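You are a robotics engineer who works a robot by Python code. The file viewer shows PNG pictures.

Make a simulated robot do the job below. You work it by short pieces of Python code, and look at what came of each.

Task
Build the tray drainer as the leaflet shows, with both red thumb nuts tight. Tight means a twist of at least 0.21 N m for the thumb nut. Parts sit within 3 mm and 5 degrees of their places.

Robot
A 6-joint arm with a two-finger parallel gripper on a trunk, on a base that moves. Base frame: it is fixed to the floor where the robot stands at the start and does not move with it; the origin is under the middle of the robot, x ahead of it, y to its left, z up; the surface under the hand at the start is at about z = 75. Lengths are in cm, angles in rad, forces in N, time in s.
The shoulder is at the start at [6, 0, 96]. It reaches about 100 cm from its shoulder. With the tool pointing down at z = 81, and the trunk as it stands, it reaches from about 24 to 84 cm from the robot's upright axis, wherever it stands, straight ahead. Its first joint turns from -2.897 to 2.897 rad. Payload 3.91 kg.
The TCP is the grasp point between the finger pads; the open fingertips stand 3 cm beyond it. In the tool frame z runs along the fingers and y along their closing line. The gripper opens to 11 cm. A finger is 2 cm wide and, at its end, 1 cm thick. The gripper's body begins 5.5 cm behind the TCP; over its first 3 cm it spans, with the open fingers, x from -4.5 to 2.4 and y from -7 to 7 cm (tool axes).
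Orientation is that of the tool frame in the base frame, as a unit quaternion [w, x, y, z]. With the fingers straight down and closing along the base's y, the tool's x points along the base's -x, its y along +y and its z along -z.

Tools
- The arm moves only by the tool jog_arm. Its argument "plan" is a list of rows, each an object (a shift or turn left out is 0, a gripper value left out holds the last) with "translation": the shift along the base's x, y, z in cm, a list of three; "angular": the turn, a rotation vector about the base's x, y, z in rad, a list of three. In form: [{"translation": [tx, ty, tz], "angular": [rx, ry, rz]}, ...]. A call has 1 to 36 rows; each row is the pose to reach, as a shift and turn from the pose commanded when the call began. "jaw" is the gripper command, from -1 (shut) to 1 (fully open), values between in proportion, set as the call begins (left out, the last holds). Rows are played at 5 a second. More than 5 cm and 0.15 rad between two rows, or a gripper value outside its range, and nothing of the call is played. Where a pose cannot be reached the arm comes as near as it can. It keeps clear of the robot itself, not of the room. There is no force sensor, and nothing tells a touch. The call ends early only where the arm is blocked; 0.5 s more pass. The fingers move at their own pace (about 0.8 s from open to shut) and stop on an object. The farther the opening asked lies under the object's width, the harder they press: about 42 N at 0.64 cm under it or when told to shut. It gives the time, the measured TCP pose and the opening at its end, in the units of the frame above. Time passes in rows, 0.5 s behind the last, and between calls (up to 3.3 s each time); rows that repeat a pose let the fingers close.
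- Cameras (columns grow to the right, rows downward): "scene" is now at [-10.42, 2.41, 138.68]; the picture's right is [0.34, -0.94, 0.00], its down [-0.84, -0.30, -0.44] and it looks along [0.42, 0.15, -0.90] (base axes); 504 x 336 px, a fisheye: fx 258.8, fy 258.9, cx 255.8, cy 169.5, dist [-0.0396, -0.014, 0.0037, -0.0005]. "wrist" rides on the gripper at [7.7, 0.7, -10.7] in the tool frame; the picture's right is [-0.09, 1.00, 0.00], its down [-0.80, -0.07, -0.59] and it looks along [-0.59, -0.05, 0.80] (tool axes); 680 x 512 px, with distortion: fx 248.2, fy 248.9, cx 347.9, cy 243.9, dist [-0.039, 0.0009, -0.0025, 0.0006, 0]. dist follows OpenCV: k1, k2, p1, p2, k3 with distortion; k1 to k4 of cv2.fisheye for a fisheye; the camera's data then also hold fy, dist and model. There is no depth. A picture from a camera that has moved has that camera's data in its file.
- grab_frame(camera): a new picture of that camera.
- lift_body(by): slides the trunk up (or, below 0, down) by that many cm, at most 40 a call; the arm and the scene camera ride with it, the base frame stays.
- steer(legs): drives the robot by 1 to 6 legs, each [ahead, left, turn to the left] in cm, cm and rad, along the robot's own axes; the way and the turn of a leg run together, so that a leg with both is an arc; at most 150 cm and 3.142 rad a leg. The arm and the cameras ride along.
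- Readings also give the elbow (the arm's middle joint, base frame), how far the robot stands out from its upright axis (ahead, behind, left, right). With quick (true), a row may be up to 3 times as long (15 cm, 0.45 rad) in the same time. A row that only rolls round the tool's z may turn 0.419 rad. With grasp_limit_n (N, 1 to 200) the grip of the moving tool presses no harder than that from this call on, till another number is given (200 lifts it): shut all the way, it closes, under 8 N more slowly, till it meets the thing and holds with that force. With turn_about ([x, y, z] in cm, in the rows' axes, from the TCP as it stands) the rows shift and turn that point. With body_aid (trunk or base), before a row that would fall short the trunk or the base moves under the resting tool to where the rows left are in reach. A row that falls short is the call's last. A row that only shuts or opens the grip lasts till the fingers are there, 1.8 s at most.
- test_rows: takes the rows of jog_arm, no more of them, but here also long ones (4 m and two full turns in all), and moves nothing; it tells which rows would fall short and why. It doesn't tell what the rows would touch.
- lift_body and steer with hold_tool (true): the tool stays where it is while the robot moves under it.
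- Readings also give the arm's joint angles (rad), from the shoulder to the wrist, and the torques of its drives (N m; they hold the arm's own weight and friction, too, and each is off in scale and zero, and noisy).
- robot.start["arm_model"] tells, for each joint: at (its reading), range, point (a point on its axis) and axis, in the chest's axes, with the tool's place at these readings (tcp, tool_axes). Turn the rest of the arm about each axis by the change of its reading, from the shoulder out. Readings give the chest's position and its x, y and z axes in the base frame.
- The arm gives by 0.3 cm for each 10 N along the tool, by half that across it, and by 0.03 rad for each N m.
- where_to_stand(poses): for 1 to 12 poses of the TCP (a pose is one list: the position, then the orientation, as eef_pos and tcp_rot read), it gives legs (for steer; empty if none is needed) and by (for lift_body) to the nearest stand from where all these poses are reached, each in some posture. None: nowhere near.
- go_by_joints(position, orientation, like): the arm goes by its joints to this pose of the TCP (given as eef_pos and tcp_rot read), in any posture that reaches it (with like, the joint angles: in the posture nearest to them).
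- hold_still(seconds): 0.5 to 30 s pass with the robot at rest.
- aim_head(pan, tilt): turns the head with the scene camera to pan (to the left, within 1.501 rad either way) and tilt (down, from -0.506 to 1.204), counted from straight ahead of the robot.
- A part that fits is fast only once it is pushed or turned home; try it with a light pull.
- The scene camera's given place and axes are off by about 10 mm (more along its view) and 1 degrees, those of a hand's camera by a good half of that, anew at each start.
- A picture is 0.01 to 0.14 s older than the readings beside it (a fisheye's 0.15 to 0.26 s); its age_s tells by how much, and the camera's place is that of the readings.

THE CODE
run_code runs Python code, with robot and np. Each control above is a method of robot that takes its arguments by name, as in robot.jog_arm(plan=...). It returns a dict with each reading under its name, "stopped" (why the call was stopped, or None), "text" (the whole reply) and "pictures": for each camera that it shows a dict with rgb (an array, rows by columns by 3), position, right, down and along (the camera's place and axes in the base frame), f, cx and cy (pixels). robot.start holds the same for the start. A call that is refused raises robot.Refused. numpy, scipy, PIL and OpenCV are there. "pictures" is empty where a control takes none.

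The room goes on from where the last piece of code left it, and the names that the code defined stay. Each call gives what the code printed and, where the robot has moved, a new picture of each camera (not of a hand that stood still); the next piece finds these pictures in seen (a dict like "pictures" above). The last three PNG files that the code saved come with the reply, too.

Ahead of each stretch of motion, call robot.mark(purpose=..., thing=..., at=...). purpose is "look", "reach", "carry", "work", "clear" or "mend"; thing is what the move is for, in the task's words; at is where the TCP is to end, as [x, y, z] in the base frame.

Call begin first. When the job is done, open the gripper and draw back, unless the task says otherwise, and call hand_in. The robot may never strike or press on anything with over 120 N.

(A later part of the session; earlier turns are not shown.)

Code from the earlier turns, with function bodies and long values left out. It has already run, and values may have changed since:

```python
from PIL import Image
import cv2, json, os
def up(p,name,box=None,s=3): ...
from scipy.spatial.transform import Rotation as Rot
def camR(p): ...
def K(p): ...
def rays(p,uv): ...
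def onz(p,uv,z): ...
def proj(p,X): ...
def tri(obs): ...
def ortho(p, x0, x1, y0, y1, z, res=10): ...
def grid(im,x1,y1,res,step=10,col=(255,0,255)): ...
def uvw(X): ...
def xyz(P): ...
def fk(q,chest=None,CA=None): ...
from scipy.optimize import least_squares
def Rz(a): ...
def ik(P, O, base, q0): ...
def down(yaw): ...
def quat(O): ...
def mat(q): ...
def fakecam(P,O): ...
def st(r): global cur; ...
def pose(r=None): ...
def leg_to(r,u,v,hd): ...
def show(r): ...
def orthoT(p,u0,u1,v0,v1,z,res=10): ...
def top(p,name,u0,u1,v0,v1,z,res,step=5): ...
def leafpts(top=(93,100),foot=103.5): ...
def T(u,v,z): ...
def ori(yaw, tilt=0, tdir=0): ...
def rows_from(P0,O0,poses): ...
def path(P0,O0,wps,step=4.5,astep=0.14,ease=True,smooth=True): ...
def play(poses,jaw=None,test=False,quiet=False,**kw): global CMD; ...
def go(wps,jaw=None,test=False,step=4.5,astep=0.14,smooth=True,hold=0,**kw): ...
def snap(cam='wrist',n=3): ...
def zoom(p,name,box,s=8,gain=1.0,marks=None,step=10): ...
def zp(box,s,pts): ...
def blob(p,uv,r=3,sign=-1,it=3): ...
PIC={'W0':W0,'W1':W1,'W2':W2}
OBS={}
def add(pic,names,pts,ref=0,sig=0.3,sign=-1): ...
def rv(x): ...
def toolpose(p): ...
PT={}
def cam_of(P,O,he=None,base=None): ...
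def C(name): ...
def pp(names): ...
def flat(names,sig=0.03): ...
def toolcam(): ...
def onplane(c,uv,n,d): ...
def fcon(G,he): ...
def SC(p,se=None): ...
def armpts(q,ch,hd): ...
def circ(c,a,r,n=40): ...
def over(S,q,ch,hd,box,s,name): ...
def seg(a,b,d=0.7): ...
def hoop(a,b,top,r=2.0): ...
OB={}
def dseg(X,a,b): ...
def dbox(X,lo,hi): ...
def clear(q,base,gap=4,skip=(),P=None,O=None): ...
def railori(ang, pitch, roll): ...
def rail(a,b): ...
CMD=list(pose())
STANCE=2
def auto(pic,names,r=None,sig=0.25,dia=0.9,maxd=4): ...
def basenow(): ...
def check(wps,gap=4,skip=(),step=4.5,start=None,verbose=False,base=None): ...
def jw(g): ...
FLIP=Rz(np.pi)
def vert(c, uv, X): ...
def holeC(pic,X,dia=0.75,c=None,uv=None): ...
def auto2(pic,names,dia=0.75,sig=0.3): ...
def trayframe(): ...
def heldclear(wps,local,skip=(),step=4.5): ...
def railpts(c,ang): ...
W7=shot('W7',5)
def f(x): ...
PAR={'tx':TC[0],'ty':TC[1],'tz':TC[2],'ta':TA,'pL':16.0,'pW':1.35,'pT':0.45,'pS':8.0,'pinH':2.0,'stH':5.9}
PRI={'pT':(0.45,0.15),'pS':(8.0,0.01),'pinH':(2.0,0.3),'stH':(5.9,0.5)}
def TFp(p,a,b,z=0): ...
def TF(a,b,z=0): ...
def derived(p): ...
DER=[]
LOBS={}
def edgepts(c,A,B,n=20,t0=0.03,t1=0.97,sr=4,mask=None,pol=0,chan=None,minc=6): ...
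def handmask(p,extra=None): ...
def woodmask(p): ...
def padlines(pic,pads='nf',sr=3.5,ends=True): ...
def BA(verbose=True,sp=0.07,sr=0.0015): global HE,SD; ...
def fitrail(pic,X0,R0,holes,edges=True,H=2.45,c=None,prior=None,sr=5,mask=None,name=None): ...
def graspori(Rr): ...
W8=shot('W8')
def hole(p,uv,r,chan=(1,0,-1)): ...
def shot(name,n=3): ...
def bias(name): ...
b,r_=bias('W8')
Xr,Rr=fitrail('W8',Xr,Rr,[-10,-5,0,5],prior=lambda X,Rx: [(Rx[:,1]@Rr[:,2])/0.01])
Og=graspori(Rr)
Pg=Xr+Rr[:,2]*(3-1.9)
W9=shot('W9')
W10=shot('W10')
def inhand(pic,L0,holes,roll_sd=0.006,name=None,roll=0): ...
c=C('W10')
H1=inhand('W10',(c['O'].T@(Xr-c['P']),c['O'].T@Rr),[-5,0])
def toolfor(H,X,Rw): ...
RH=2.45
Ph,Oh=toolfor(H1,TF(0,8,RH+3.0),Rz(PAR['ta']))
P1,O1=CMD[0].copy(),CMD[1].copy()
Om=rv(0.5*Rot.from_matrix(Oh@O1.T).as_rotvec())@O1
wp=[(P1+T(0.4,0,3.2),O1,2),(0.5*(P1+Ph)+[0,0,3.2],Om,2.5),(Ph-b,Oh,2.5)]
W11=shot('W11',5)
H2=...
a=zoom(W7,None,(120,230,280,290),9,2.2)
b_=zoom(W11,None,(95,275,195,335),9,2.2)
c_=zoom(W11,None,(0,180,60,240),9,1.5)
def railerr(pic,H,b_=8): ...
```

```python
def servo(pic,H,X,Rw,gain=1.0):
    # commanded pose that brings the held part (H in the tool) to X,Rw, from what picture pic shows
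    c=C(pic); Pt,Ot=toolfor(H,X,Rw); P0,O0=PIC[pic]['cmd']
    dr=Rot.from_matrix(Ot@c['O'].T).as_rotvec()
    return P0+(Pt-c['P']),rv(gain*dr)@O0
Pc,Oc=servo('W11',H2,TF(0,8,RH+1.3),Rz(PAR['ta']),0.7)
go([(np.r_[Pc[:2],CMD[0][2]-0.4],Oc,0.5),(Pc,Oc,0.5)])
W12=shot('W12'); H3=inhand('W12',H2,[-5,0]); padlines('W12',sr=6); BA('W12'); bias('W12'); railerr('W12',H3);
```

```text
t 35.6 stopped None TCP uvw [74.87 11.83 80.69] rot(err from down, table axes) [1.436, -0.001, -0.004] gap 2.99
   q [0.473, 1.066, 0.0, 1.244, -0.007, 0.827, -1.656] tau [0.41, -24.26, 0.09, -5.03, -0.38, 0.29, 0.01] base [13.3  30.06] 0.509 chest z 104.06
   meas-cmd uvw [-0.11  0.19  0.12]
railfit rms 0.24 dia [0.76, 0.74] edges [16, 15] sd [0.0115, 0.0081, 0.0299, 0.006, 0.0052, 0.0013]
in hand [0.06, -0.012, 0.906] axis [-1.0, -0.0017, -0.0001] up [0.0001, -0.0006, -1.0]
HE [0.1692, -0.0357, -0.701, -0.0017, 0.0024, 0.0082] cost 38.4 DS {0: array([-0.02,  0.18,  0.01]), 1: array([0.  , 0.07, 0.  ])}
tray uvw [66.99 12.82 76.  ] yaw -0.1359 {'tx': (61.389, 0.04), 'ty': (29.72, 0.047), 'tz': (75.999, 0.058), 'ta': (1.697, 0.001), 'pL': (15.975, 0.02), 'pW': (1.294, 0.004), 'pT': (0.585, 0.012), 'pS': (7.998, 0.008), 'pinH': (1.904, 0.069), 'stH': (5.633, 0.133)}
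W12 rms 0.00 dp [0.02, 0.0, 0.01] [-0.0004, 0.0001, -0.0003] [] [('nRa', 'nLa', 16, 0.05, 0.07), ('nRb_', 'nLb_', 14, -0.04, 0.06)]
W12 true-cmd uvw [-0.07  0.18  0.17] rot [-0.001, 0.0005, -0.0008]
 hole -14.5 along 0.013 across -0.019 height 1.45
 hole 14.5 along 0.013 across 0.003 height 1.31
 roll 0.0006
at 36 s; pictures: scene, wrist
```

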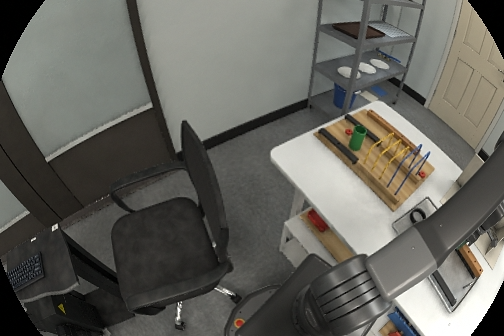

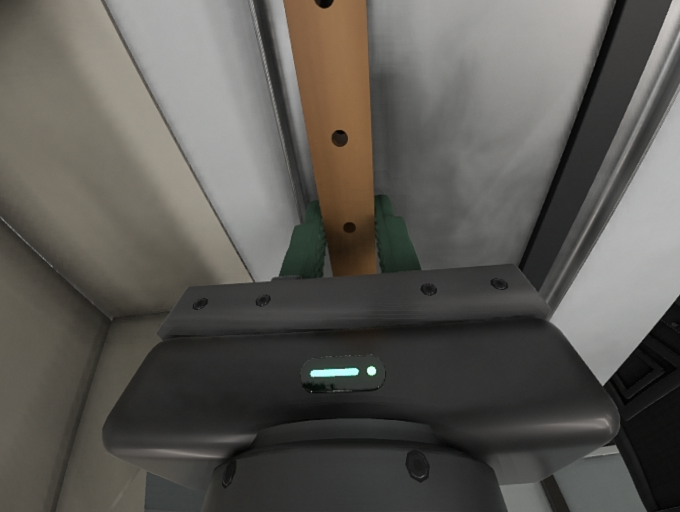

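```python
Pc,Oc=servo('W12',H3,TF(0,8,RH-0.3),Rz(PAR['ta']),0.0)
robot.mark(purpose="work", thing="first rail", at=Pc.round(1).tolist())
go([(np.r_[CMD[0][:2],Pc[2]],CMD[1],0.6)])
W13=shot('W13'); H4=inhand('W13',H3,[-5,0]); padlines('W13',sr=6); BA('W13'); bias('W13'); railerr('W13',H4);
```

```text
t 36.6 stopped None TCP uvw [74.8  11.61 79.51] rot(err from down, table axes) [1.433, -0.004, 0.008] gap 2.99
   q [0.478, 1.091, 0.0, 1.237, 0.01, 0.808, -1.676] tau [0.27, -21.14, -0.22, -2.46, -0.56, 0.32, -0.12] base [13.3  30.07] 0.509 chest z 104.07
   meas-cmd uvw [-0.18 -0.04  0.63]
railfit rms 0.24 dia [0.75, 0.76] edges [16, 15] sd [0.0116, 0.008, 0.0305, 0.006, 0.0053, 0.0013]
in hand [0.07, -0.007, 0.88] axis [-1.0, -0.0001, -0.0097] up [0.0097, -0.0004, -1.0]
HE [0.1695, -0.036, -0.7019, -0.0017, 0.0025, 0.0082] cost 38.6 DS {0: array([-0.02,  0.17,  0.01]), 1: array([0.01, 0.07, 0.  ])}
tray uvw [66.99 12.82 76.  ] yaw -0.1358 {'tx': (61.391, 0.039), 'ty': (29.719, 0.047), 'tz': (75.999, 0.058), 'ta': (1.697, 0.001), 'pL': (15.976, 0.019), 'pW': (1.294, 0.004), 'pT': (0.585, 0.011), 'pS': (7.998, 0.008), 'pinH': (1.904, 0.069), 'stH': (5.634, 0.133)}
W13 rms 0.00 dp [-0.01, -0.0, 0.01] [-0.0, 0.0, 0.0] [] [('nRa', 'nLa', 14, -0.0, 0.04), ('nRb_', 'nLb_', 14, 0.0, 0.07)]
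W13 true-cmd uvw [-0.08 -0.02  0.57] rot [0.0116, -0.005, -0.0015]
 hole -14.5 along -0.127 across 0.016 height -0.14
 hole 14.5 along -0.132 across 0.012 height 0.39
 roll -0.0033
at 37 s; pictures: scene, wrist
```

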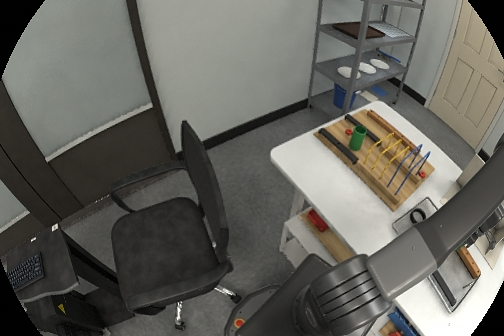

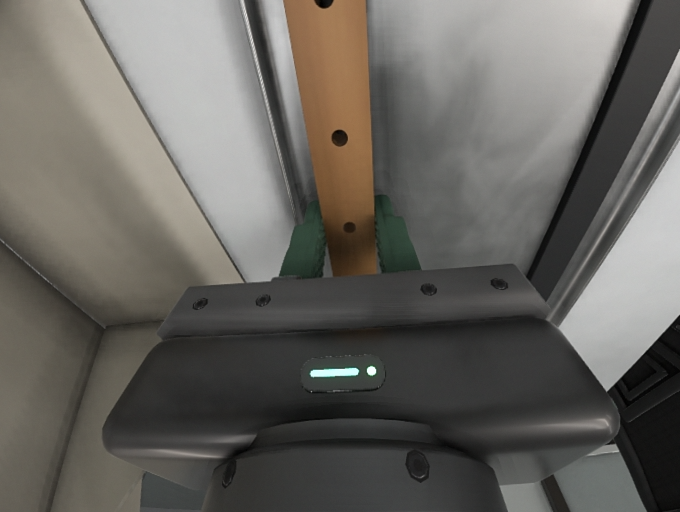

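```python
go([(CMD[0]-[0,0,0.5],CMD[1],0.3)])
W14=shot('W14'); H5=inhand('W14',H4,[-5,0]); padlines('W14',sr=6); BA('W14'); bias('W14'); railerr('W14',H5);
S6=snap('scene',6); s6=SC(S6)
cs=np.array([TF(a_,8+b_,z) for a_ in (-16,16) for b_ in (-1.5,1.5) for z in (0,RH)])
zoom(S6,'a.png',(385,185,504,320),8,1.1,marks=proj(s6,cs))
```

```text
t 37.2 stopped None TCP uvw [74.81 11.61 79.51] rot(err from down, table axes) [1.435, -0.003, 0.007] gap 2.99
   q [0.478, 1.094, 0.0, 1.234, 0.009, 0.812, -1.67] tau [-0.87, -15.62, 0.11, -3.06, -0.22, -0.74, -0.08] base [13.29 30.06] 0.509 chest z 104.14
   meas-cmd uvw [-0.18 -0.03  1.13]
railfit rms 0.28 dia [0.75, 0.74] edges [17, 15] sd [0.0117, 0.0079, 0.0309, 0.006, 0.0054, 0.0013]
in hand [0.07, -0.003, 0.894] axis [-1.0, 0.0007, -0.0088] up [0.0088, -0.0004, -1.0]
HE [0.1669, -0.0356, -0.7014, -0.0017, 0.0026, 0.0082] cost 39.1 DS {0: array([-0.02,  0.17,  0.01]), 1: array([0.  , 0.07, 0.  ])}
tray uvw [66.99 12.82 76.  ] yaw -0.1358 {'tx': (61.392, 0.037), 'ty': (29.719, 0.047), 'tz': (76.0, 0.057), 'ta': (1.697, 0.001), 'pL': (15.975, 0.019), 'pW': (1.294, 0.004), 'pT': (0.586, 0.011), 'pS': (7.998, 0.008), 'pinH': (1.904, 0.069), 'stH': (5.633, 0.132)}
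W14 rms 0.00 dp [-0.0, -0.0, -0.02] [-0.0004, -0.0003, -0.0004] [] [('nRa', 'nLa', 14, -0.02, 0.05), ('nRb_', 'nLb_', 13, 0.04, 0.08)]
W14 true-cmd uvw [-0.08 -0.02  1.04] rot [0.0097, -0.0036, -0.0015]
 hole -14.5 along -0.131 across 0.017 height -0.13
 hole 14.5 along -0.135 across -0.009 height 0.30
 roll -0.0021
at 37 s; pictures: scene, wrist, a.png
```

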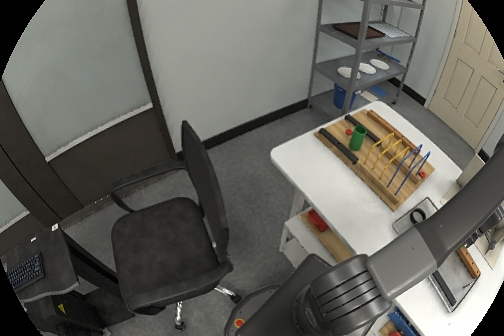

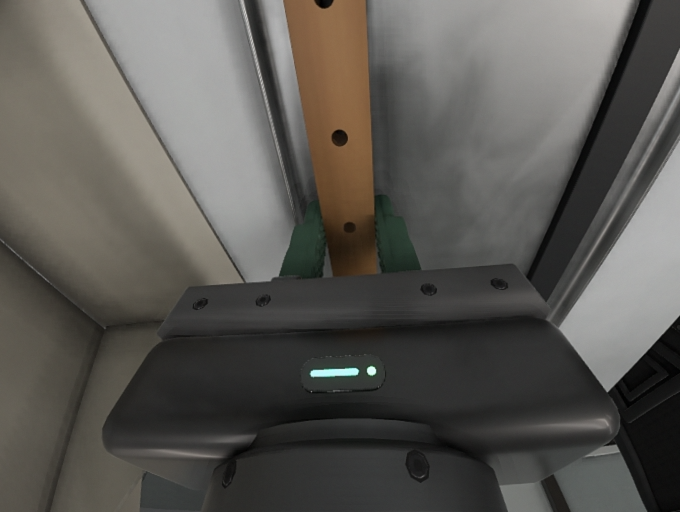

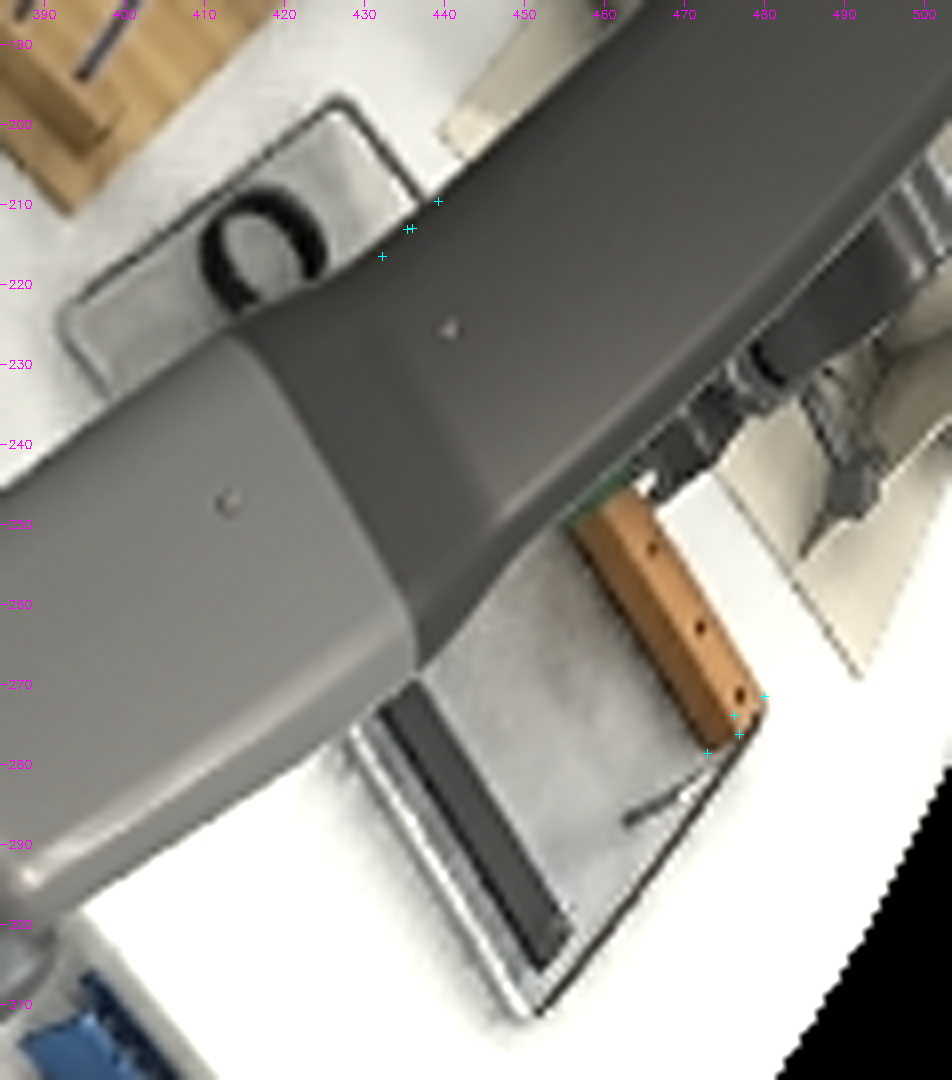

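```python
BZ=78.24-2.5
def tips(gap): return np.array([(x,s*y,z) for x in (-1,1) for s in (-1,1) for y,z in ((gap/2,3),(gap/2+0.8,3),(gap/2+1.55,1.2))])
cF,angF=rail('F1','F7'); cF=PT['F4'].copy(); eF=np.array([np.cos(angF),np.sin(angF),0]); nF=np.array([eF[1],-eF[0],0])
def straddle(c,pitch,roll,gap,margin=0.35,push=False):
    O=railori(angF,pitch,roll)@FLIP; t=tips(gap)@O.T
    z=BZ+margin-t[:,2].min(); yf=O[:,1]*np.sign(O[:,1]@nF)   # pad normal toward the far side
    P=c.copy(); P[2]=z
    # along: the pad's middle at the rail's top level lies at the rail's middle
    s=(c[2]-0.4-z)/O[2,2]; P=P-eF*((O[:,2]*s)@eF)
    far=lambda P: gap/2-((c+1.5*nF)-P)@yf
    near=lambda P: ((c-1.5*nF)-(P+3*O[:,2]-yf*gap/2))@nF
    d=-far(P)/(nF@yf) if push else (near(P)-far(P))/(1+nF@yf)
    P=P+nF*d
    ft=[(P+O@np.array([x,0,3])+yf*gap/2)[2] for x in (-1,1)]
    return P,O,far(P),near(P),c[2]-np.array(ft)
bs=basenow()
for pitch in (0.25,0.35,0.45,0.55):
    for roll in np.arange(0.1,0.45,0.01):
        P,O,fa,ne,dep=straddle(cF,pitch,roll,4.2); q,er=ik(P,O,bs,[-0.3,1.3,0,.3,0,1.4,-1.2])
        if er<0.01 and q[3]>0.12: print(pitch,'roll %.2f'%roll,uvw(P)[0],'gaps %.2f %.2f'%(fa,ne),'depth',dep,q,clear(q,bs,4.2,P=P,O=O)[:2]); break
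for du in (6,7):
  for pitch in (0.18,0.25):
    P,O,fa,ne,dep=straddle(cF-du*nF,pitch,0,4.2,push=True); q,er=ik(P,O,bs,[-0.3,1.3,0,.3,0,1.4,-1.2]); print(du,pitch,uvw(P)[0],dep,q,er,clear(q,bs,4.2,P=P,O=O)[:2])
```

```text
0.25 roll 0.28 [97.1  66.12 79.92] gaps 0.42 0.42 depth [0.36 0.84] [-0.22  1.57  0.    0.12  0.1   1.09 -1.15] [(5.6, 'Y3', 'body'), (7.0, 'Y2', 'body')]
0.35 roll 0.26 [97.17 65.9  79.89] gaps 0.44 0.44 depth [0.27 0.93] [-0.19  1.56  0.    0.14  0.23  1.07 -1.23] [(5.9, 'Y3', 'body'), (6.6, 'Y2', 'body')]
0.45 roll 0.23 [97.27 65.71 79.8 ] gaps 0.46 0.46 depth [0.23 1.08] [-0.16  1.57  0.    0.12  0.36  1.08 -1.31] [(6.2, 'Y3', 'body'), (6.5, 'B2', 'fore')]
0.55 roll 0.22 [97.32 65.51 79.73] gaps 0.47 0.47 depth [0.11 1.13] [-0.13  1.57  0.    0.13  0.49  1.07 -1.39] [(6.0, 'B2', 'fore'), (6.4, 'Y3', 'body')]
6 0.18 [91.21 66.51 79.22] [1.86 2.22] [-0.25  1.58  0.    0.08  0.16  1.39 -1.08] 1.0080687580342937e-12 [(2.5, 'Y3', 'body'), (4.6, 'Y2', 'cam')]
6 0.25 [91.21 66.41 79.24] [1.73 2.22] [-0.23  1.55  0.    0.15  0.23  1.33 -1.12] 1.0570135645311582e-11 [(2.1, 'Y3', 'body'), (4.5, 'Y1', 'cam')]
7 0.18 [90.21 66.53 79.22] [1.86 2.22] [-0.25  1.53  0.    0.19  0.16  1.33 -1.09] 3.520379768757306e-14 [(1.7, 'Y3', 'body'), (3.6, 'Y2', 'cam')]
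7 0.25 [90.21 66.43 79.24] [1.73 2.22] [-0.23  1.51  0.    0.25  0.23  1.28 -1.13] 6.133517976284032e-14 [(1.3, 'Y3', 'body'), (3.5, 'Y2', 'cam')]
at 37 s; pictures: none, as the robot has not moved
```

```python
B0=T(-0.08,0.17,0.15)
Ps,Os,*_=straddle(cF,0.35,0.27,4.2)
P1,O1=CMD[0].copy(),CMD[1].copy(); Pu=P1+[0,0,0.9]
Om=rv(0.6*Rot.from_matrix(Os@O1.T).as_rotvec())@O1
wp=[(Pu+[0,0,4],O1,3),(T(78,24,95),O1),(T(86,44,98.5),Om),(T(94.5,61,91),Os),(Ps+T(-0.9,0,3.2)-B0,Os,3)]
check(wp,3.8,start=(Pu,O1))
ps=[(Pu,O1)]*3+path(Pu,O1,wp)
r=play(ps+[(Ps-B0,Os)],test=True)
```

```text
21 rows; ik err 0.00 min elbow 0.26 q end [-0.2   1.47  0.    0.26  0.23  1.03 -1.24] worst (2.5, 'B1', 'fing')
every row is in reach
at 37 s; pictures: scene, wrist
```

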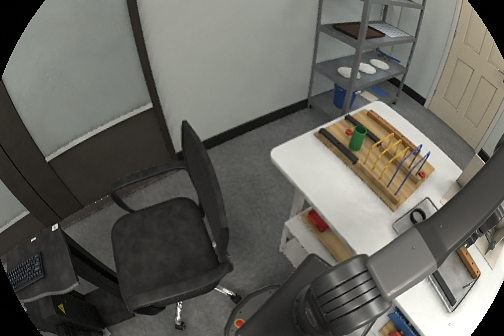

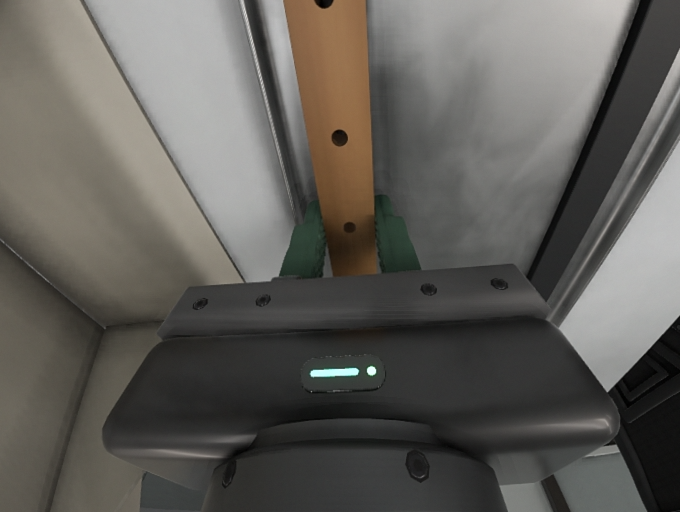

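```python
robot.mark(purpose="clear", thing="first rail", at=Pu.round(1).tolist())
play([(Pu,O1)],jaw=jw(3.8))
W15=shot('W15')
print(cur['finger_gap'])
assert cur['finger_gap']>3.5
robot.mark(purpose="reach", thing="second rail", at=Ps.round(1).tolist())
go(wp)
W16=shot('W16')
zoom(W16,'a.png',(0,0,680,300),2.3,1.2,marks=proj(C('W16'),[PT[k] for k in PT if k[0]=='F']),step=50)
S7=snap('scene',6); s7=SC(S7)
zoom(S7,'b.png',(385,185,504,320),8,1.1,marks=proj(s7,cs))
```

```text
t 38.0 stopped None TCP uvw [74.76 11.69 79.4 ] rot(err from down, table axes) [1.435, 0.004, -0.001] gap 3.78
   q [0.476, 1.089, 0.0, 1.237, -0.002, 0.815, -1.663] tau [-0.83, -25.04, -0.21, -4.43, -0.48, 0.01, -0.06] base [13.3  30.06] 0.509 chest z 103.98
   meas-cmd uvw [-0.22  0.04  0.12]
3.78
t 43.4 stopped None TCP uvw [96.11 65.86 83.04] rot(err from down, table axes) [1.652, -0.258, 0.354] gap 3.78
   q [-0.202, 1.44, 0.0, 0.312, 0.23, 1.005, -1.241] tau [-0.68, -31.05, 0.31, -8.08, -0.41, -0.3, -0.11] base [13.29 30.06] 0.509 chest z 104.16
   meas-cmd uvw [-0.21  0.14  0.08]
at 43 s; pictures: scene, wrist, a.png, b.png
```

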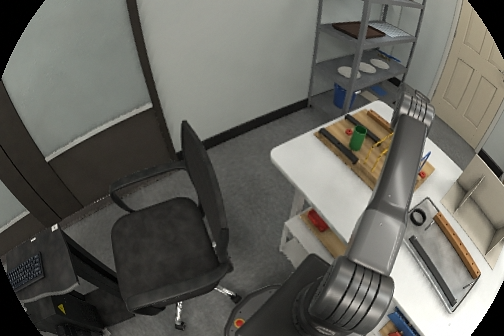

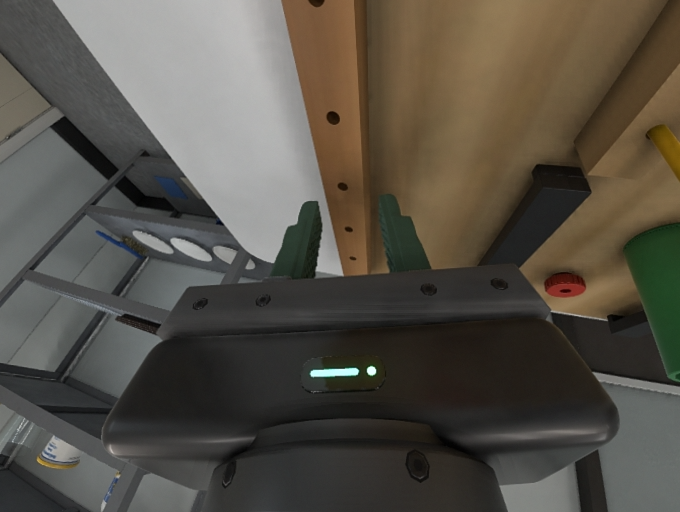

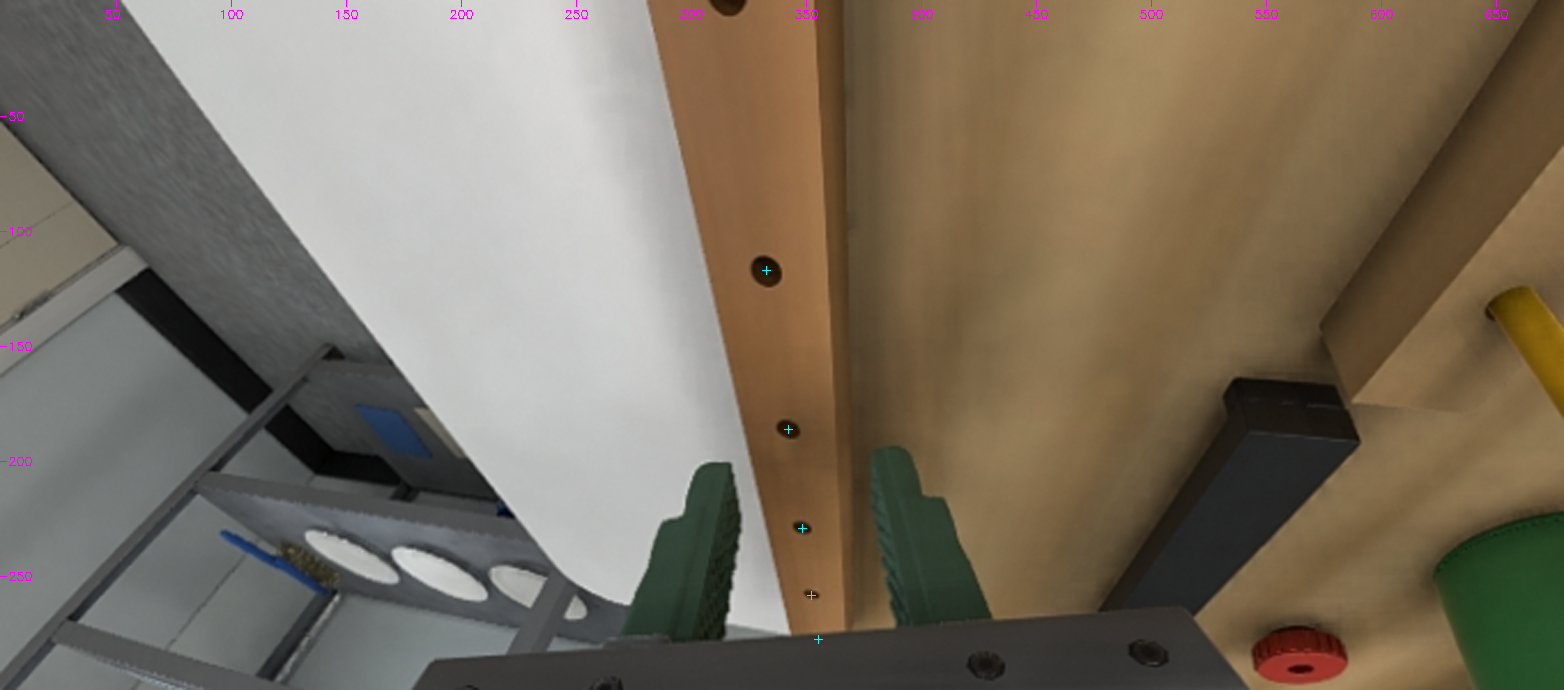

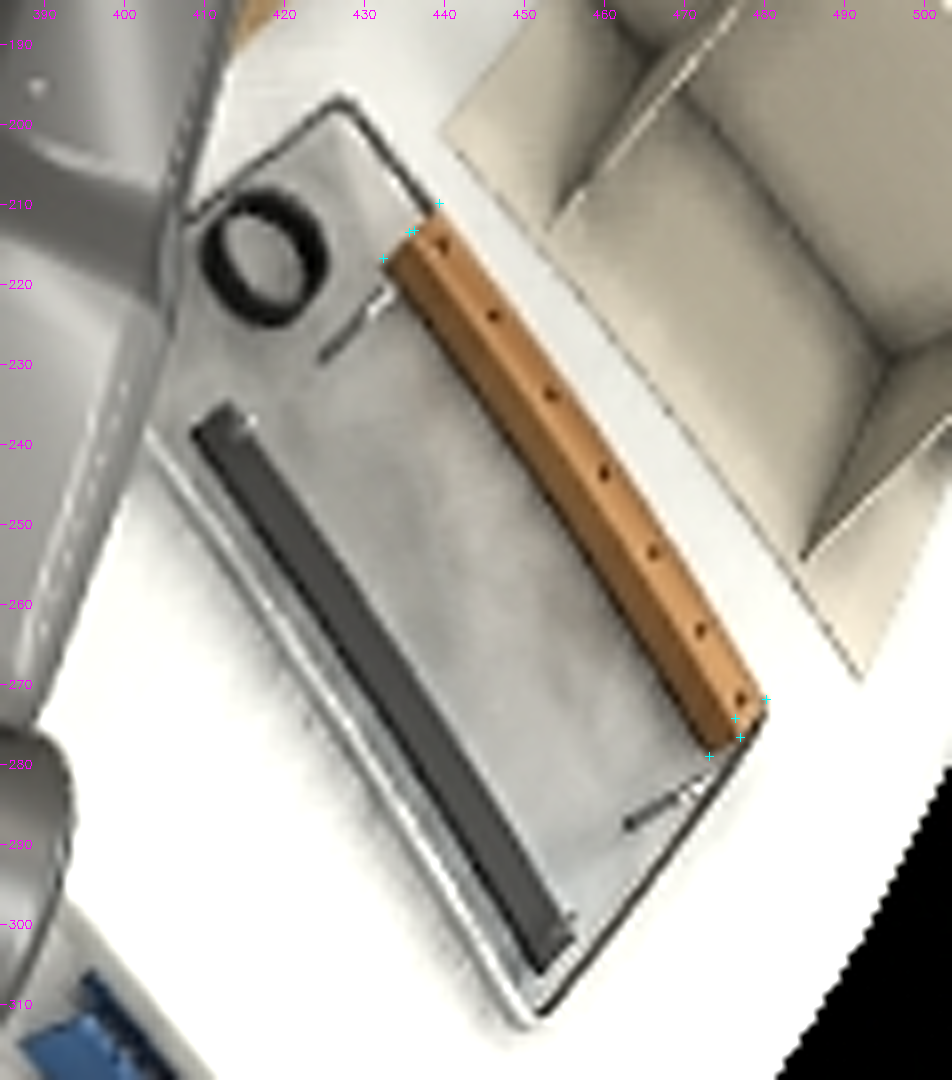

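```python
for n_ in 'F3 F4 F5'.split():
    c=C('W16'); X=PT[n_]; r=0.385*248/((X-c['position'])@c['along']); _,cn=hole(W16,proj(c,X)[0],r); Y=onz(c,cn,X[2])[:,:2]
    s=least_squares(lambda x: np.linalg.norm(Y-x[:2],axis=1)-x[2],np.r_[Y.mean(0),.38]); OBS[('W16',n_)]=(tuple(proj(c,np.r_[s.x[:2],X[2]])[0]),0.3)
BA('W16'); b,r_=bias('W16'); cF=PT['F4'].copy(); BZ=cF[2]-2.5
Ps,Os,*_=straddle(cF,0.35,0.27,4.2)
drag=[]
for s_ in np.linspace(0,1,8):
    P,O,*_=straddle(cF-6.5*s_*nF,0.35-0.13*s_,0.27*(1-s_),4.2,push=True); drag.append((P-b,O))
ps=path(CMD[0],CMD[1],[(Ps-b,Os,1.2)])+drag
q=np.array(cur['joint angles'])
for P,O in ps:
    q,er=ik(P+b,O,basenow(),q); print(uvw(P+b)[0],'%.2f %.2f'%(q[3],er),clear(q,basenow(),4.2,P=P+b,O=O)[0])
r=play(ps,test=True)
if 'every row' in r['text']:
    play(ps[:-8],jaw=jw(4.2))
    robot.mark(purpose="work", thing="second rail", at=ps[-1][0].round(1).tolist())
    play(drag)
    W17=shot('W17')
```

```text
HE [0.1691, -0.0353, -0.7044, -0.0017, 0.0025, 0.0083] cost 39.9 DS {0: array([-0.02,  0.18,  0.01]), 1: array([0.01, 0.07, 0.  ])}
tray uvw [66.99 12.82 76.  ] yaw -0.1358 {'tx': (61.391, 0.037), 'ty': (29.719, 0.047), 'tz': (76.001, 0.056), 'ta': (1.697, 0.001), 'pL': (15.976, 0.019), 'pW': (1.294, 0.003), 'pT': (0.586, 0.011), 'pS': (7.998, 0.008), 'pinH': (1.904, 0.069), 'stH': (5.634, 0.133)}
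W16 rms 0.11 dp [-0.0, -0.02, 0.02] [0.0003, 0.0001, -0.0002] [] []
W16 true-cmd uvw [-0.22  0.08  0.08] rot [-0.0035, -0.0002, 0.0032]
[96.29 65.82 82.48] 0.26 0.00 (5.6, 'Y3', 'body')
[96.63 65.84 81.46] 0.23 0.00 (5.7, 'Y3', 'body')
[96.98 65.86 80.44] 0.19 0.00 (5.7, 'Y3', 'body')
[97.13 65.87 79.98] 0.17 0.00 (5.8, 'Y3', 'body')
[96.66 65.88 79.98] 0.21 0.00 (5.3, 'Y3', 'body')
[95.85 65.97 79.9 ] 0.21 0.00 (4.9, 'Y3', 'body')
[95.02 66.06 79.82] 0.21 0.00 (4.4, 'Y3', 'body')
[94.18 66.15 79.73] 0.20 0.00 (3.9, 'Y3', 'body')
[93.33 66.23 79.63] 0.20 0.00 (3.3, 'Y3', 'body')
[92.47 66.31 79.53] 0.19 0.00 (2.8, 'Y3', 'body')
[91.6  66.38 79.42] 0.18 0.00 (2.3, 'Y3', 'body')
[90.71 66.45 79.3 ] 0.18 0.00 (1.8, 'Y3', 'body')
every row is in reach
t 44.6 stopped None TCP uvw [97.12 65.66 79.93] rot(err from down, table axes) [1.652, -0.257, 0.355] gap 4.17
   q [-0.195, 1.525, 0.0, 0.208, 0.229, 1.028, -1.244] tau [-0.35, -31.89, 0.05, -8.1, -0.47, -0.42, -0.02] base [13.29 30.06] 0.509 chest z 104.16
   meas-cmd uvw [-0.22 -0.13  0.03]
t 46.6 stopped None TCP uvw [90.81 66.51 79.4 ] rot(err from down, table axes) [1.559, -0.003, 0.216] gap 4.18
   q [-0.239, 1.522, 0.0, 0.199, 0.195, 1.316, -1.114] tau [-0.98, -30.75, -0.42, -7.68, -0.27, 0.22, -0.1] base [13.29 30.06] 0.509 chest z 104.16
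   meas-cmd uvw [-0.12  0.15  0.18]
at 47 s; pictures: scene, wrist
```

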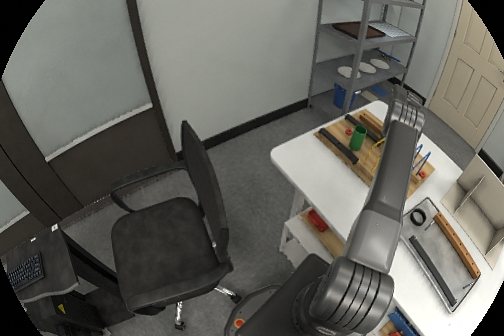

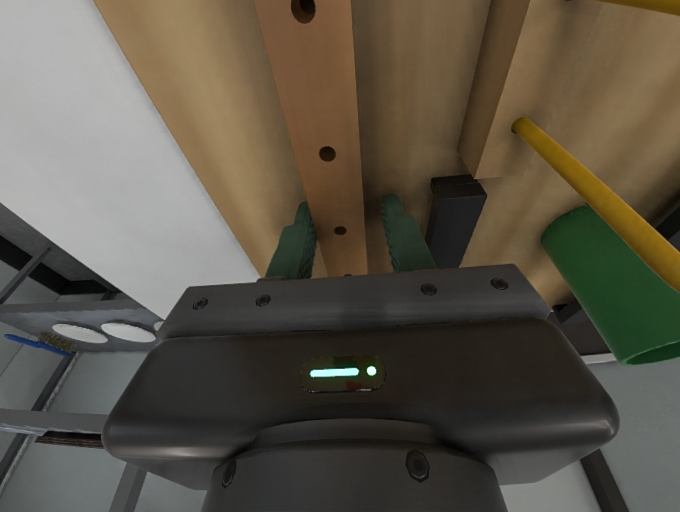

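```python
robot.mark(purpose="reach", thing="second rail", at=CMD[0].round(1).tolist())
play([tuple(CMD)]*3,jaw=-1)
W18=shot('W18'); c=C('W18')
Rw=Rz(angF); X=cF-7.1*nF
H1=inhand('W18',(c['O'].T@(X-c['P']),c['O'].T@Rw),[-5,0],name='a.png')
print('world',uvw(c['P']+c['O']@H1[0]),uvw((c['O']@H1[1]).T))
RL=np.vstack([seg((-16,y,z),(16,y,z),1) for y in (-1.5,1.5) for z in (0,-RH)])
OB['rail1']=(RL@Rz(PAR['ta']).T+TF(0,8,RH),0)
Ph,Oh=toolfor(H1,TF(0,-8,RH+3.2),Rz(PAR['ta']))
P1,O1=CMD[0].copy(),CMD[1].copy()
wp=[(P1+[0,0,6],O1,3),(P1+T(-1.3,0.8,13.5),O1,3.5),(T(82,68,94.7),O1),(T(66,68,94.7),O1),(T(60,61,93.5),O1),(T(58.5,36,89),Oh),(Ph-B0+T(0,2,2),Oh),(Ph-B0,Oh,2.5)]
check(wp,3.0); heldclear(wp,RL@H1[1].T+H1[0])
```

```text
t 47.7 stopped None TCP uvw [90.75 66.5  79.42] rot(err from down, table axes) [1.559, 0.0, 0.216] gap 2.96
   q [-0.239, 1.525, 0.0, 0.192, 0.197, 1.326, -1.112] tau [-0.3, -31.22, 0.28, -7.92, -0.5, -0.2, -0.11] base [13.29 30.06] 0.509 chest z 104.16
   meas-cmd uvw [-0.18  0.13  0.2 ]
railfit rms 0.35 dia [0.77, 0.75] edges [15, 17] sd [0.0125, 0.0084, 0.0272, 0.0058, 0.0037, 0.0017]
in hand [-0.305, -0.002, 1.248] axis [-0.9772, -0.0033, 0.2125] up [-0.2125, 0.0, -0.9772]
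world [[90.85 67.05 78.26]] [[ 0.01  1.    0.  ]
 [-1.    0.01  0.  ]
 [ 0.   -0.    1.  ]]
25 rows; ik err 0.00 min elbow 0.17 q end [ 0.63  0.86  0.    1.65  0.32  0.71 -2.07] worst (2.2, 'Y3', 'body')
held: [(5.8, 'Y1'), (5.8, 'Y1'), (5.7, 'Y1'), (5.4, 'Y1'), (5.1, 'Y1'), (3.2, 'Y1'), (3.0, 'Y1'), (3.0, 'Y1'), (3.0, 'Y1'), (3.0, 'Y1'), (2.7, 'B2'), (4.6, 'B2'), (5.9, 'B2'), (6.5, 'B2'), (6.2, 'Y3'), (5.5, 'Y3'), (5.0, 'Y2'), (4.6, 'Y1'), (4.4, 'B2'), (4.2, 'B1'), (6.3, 'B1'), (6.8, 'studs'), (6.1, 'studs'), (5.9, 'studs'), (5.8, 'studs')]
at 48 s; pictures: scene, wrist, a.png
```

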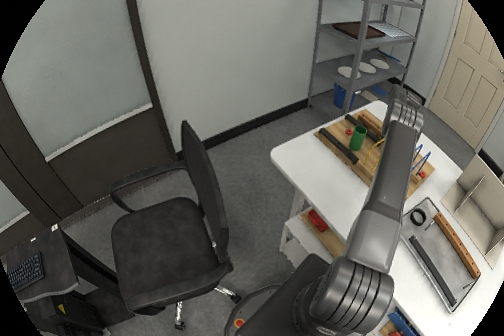

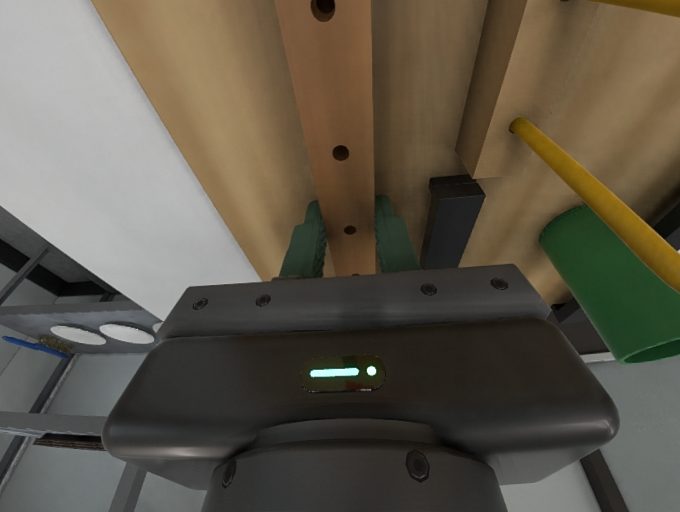

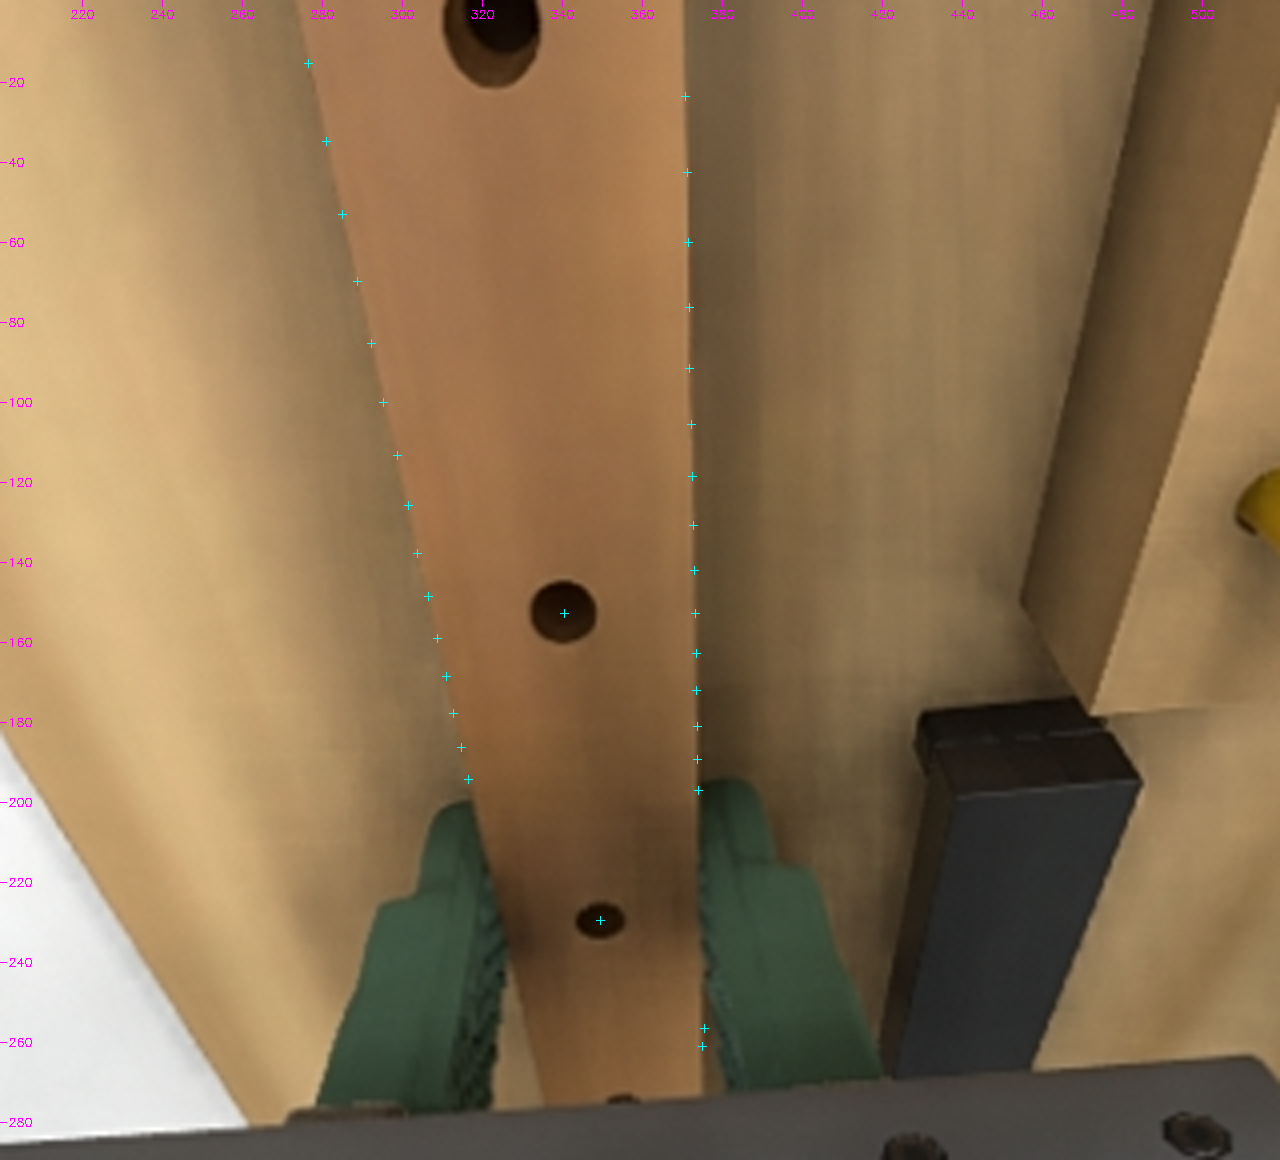

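```python
robot.mark(purpose="carry", thing="second rail", at=(Ph-[0,0,3.2]).round(1).tolist())
go(wp,step=4.0)
W19=shot('W19',5)
if cur['finger_gap']>2:
    H2=inhand('W19',H1,[-5,0])
    zoom(W19,'a.png',(0,0,680,300),2.3,1.2,marks=proj(C('W19'),[TF(a_,8,RH) for a_ in (-14.5,-10,-5,0,5,10,14.5)]+[PT['sLb'],PT['sRb']]),step=50)
```

```text
t 54.2 stopped None TCP uvw [58.82 13.4  82.87] rot(err from down, table axes) [1.439, -0.023, 0.211] gap 2.96
   q [0.627, 0.852, 0.0, 1.662, 0.319, 0.709, -2.068] tau [-0.2, -20.06, -0.28, -3.08, -0.21, 0.13, -0.11] base [13.29 30.06] 0.509 chest z 104.01
   meas-cmd uvw [-0.25  0.23  0.21]
railfit rms 0.43 dia [0.76, 0.8] edges [18, 14] sd [0.0126, 0.0096, 0.0299, 0.0059, 0.0041, 0.0018]
in hand [-0.301, -0.005, 1.199] axis [-0.9782, -0.0038, 0.2078] up [-0.2078, -0.0008, -0.9782]
at 54 s; pictures: scene, wrist, a.png
```

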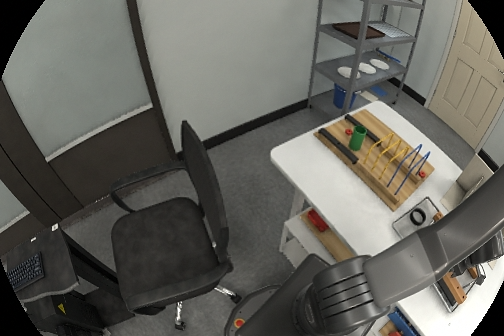

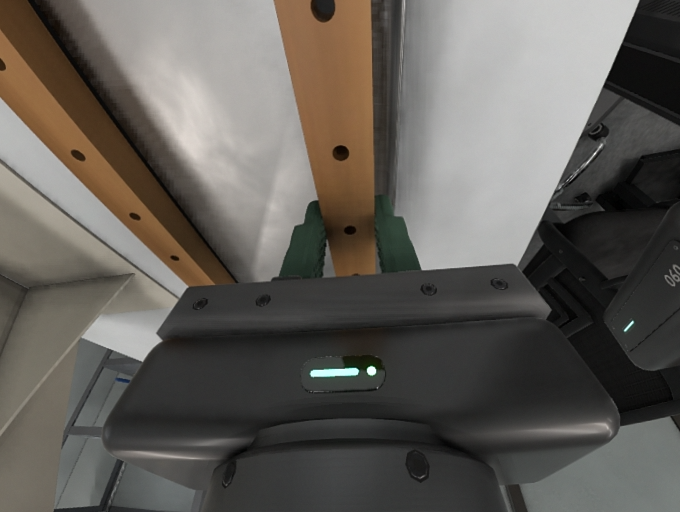

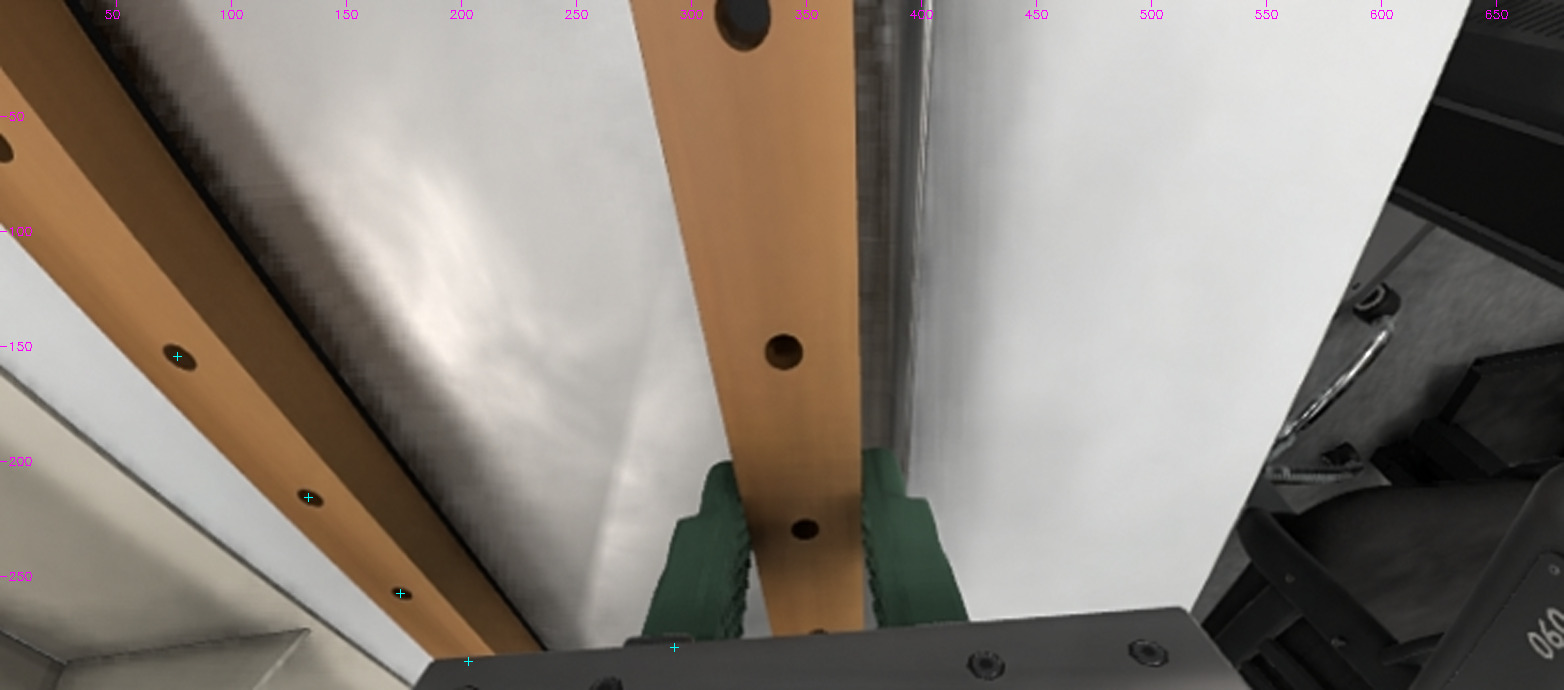

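```python
HX=(-14.5,-10,-5,0,5,10,14.5)
def railder(k,sb):
    for n_,v,s in (('a',0,0.07),('b',0,0.04),('t',0,0.003),('z',2.45,0.08)): PAR[k+n_]=v; PRI[k+n_]=(v,s)
    def fn(p):
        D={}; g=lambda a_,b_,z: TFp(p,a_+p[k+'a'],sb*8+b_+p[k+'b']+p[k+'t']*a_,z)
        for i,x in enumerate(HX): D[k+'h%d'%i]=g(x,0,p[k+'z'])
        for e,sa in (('R',-1),('L',1)):
            for w,sw in (('a',-1),('b',1)): D[k+e+w]=g(sa*16,sw*1.5,p[k+'z']); D[k+e+w+'_']=g(sa*16,sw*1.5,0)
        return D
    DER.append(fn); PT.update(derived(PAR))
railder('r1',1)
def holes_obs(pic,names,sig=0.3,dia=0.77):
    c=C(pic)
    for n_ in names.split():
        X=PT[n_]; r=0.5*dia*248/((X-c['position'])@c['along']); u0=proj(c,X)[0]
        _,cn=hole(PIC[pic],u0,r); Y=onz(c,cn,X[2])[:,:2]
        s=least_squares(lambda x: np.linalg.norm(Y-x[:2],axis=1)-x[2],np.r_[Y.mean(0),.38],loss='soft_l1',f_scale=0.02); uv=proj(c,np.r_[s.x[:2],X[2]])[0]
        print(n_,(uv-u0).round(1),round(2*s.x[2],2),end='; ')
        if abs(2*s.x[2]-dia)<0.18: OBS[(pic,n_)]=(tuple(uv),sig)
    print()
def raillines(pic,k,sr=4,mask=None,t0=0.03,t1=0.97):
    c=C(pic); m=handmask(PIC[pic],mask); ctr=PT[k+'h3']; out=[]
    for w in 'ab':
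        A,B=PT[k+'R'+w],PT[k+'L'+w]; s='_' if (c['position']-A)@((A+B)/2-ctr)>0 else ''
        if s: continue
        u=edgepts(c,A,B,50,t0,t1,sr=sr,mask=m,chan=(1,0,-1),minc=4)
        if len(u)>3: LOBS[(pic,k+'R'+w,k+'L'+w)]=(u,0.3*np.sqrt(max(1,len(u)/4))); out.append(u)
    return np.vstack(out) if out else np.zeros((0,2))
for k in ('W12','W13','W10'):
    for kk in [x for x in LOBS if x[0]==k]: del LOBS[kk]
holes_obs('W15','r1h2 r1h3'); raillines('W15','r1',6); padlines('W15','n',sr=6)
holes_obs('W19','r1h2 r1h3 r1h4'); E=raillines('W19','r1')
BA('W15 W19'); bias('W15'); bias('W19')
H2m=(0.5*(H1[0]+H2[0]),rv(0.5*Rot.from_matrix(H2[1]@H1[1].T).as_rotvec())@H1[1])
railerr('W19',H2m,-8);
```

```text
r1h2 [ 1.3 -0.2] 0.75; r1h3 [0.9 0. ] 0.75; 
r1h2 [1.  0.5] 0.77; r1h3 [0.8 0.4] 0.79; r1h4 [0.5 0.2] 0.81; 
HE [0.1711, -0.0314, -0.7031, -0.0015, 0.0024, 0.0083] cost 41.0 DS {0: array([-0.02,  0.17,  0.  ]), 1: array([ 0.  ,  0.07, -0.  ])}
tray uvw [66.99 12.82 75.98] yaw -0.1359 {'tx': (61.385, 0.038), 'ty': (29.721, 0.047), 'tz': (75.983, 0.056), 'ta': (1.697, 0.001), 'pL': (15.979, 0.019), 'pW': (1.295, 0.004), 'pT': (0.584, 0.012), 'pS': (7.999, 0.008), 'pinH': (1.907, 0.069), 'stH': (5.638, 0.132), 'r1a': (0.018, 0.049), 'r1b': (-0.014, 0.029), 'r1t': (0.001, 0.002), 'r1z': (2.436, 0.044)}
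W15 rms 0.19 dp [0.04, 0.01, 0.02] [-0.0001, -0.0, 0.0003] [] [('r1Ra', 'r1La', 21, 0.09, 0.11), ('r1Rb', 'r1Lb', 16, -0.1, 0.1), ('nRa', 'nLa', 14, -0.02, 0.05), ('nRb_', 'nLb_', 14, 0.04, 0.1)]
W19 rms 0.19 dp [0.0, -0.02, -0.01] [-0.0001, -0.0003, -0.0001] [] [('r1Rb', 'r1Lb', 26, -0.16, 0.04)]
W15 true-cmd uvw [-0.09  0.08  0.19] rot [0.0031, 0.0034, -0.0021]
W19 true-cmd uvw [-0.18  0.26  0.2 ] rot [-0.0011, 0.0044, -0.0013]
 hole -14.5 along 0.066 across -0.142 height 3.28
 hole 14.5 along 0.066 across -0.098 height 3.30
 roll 0.0046
at 54 s; pictures: none, as the robot has not moved
```

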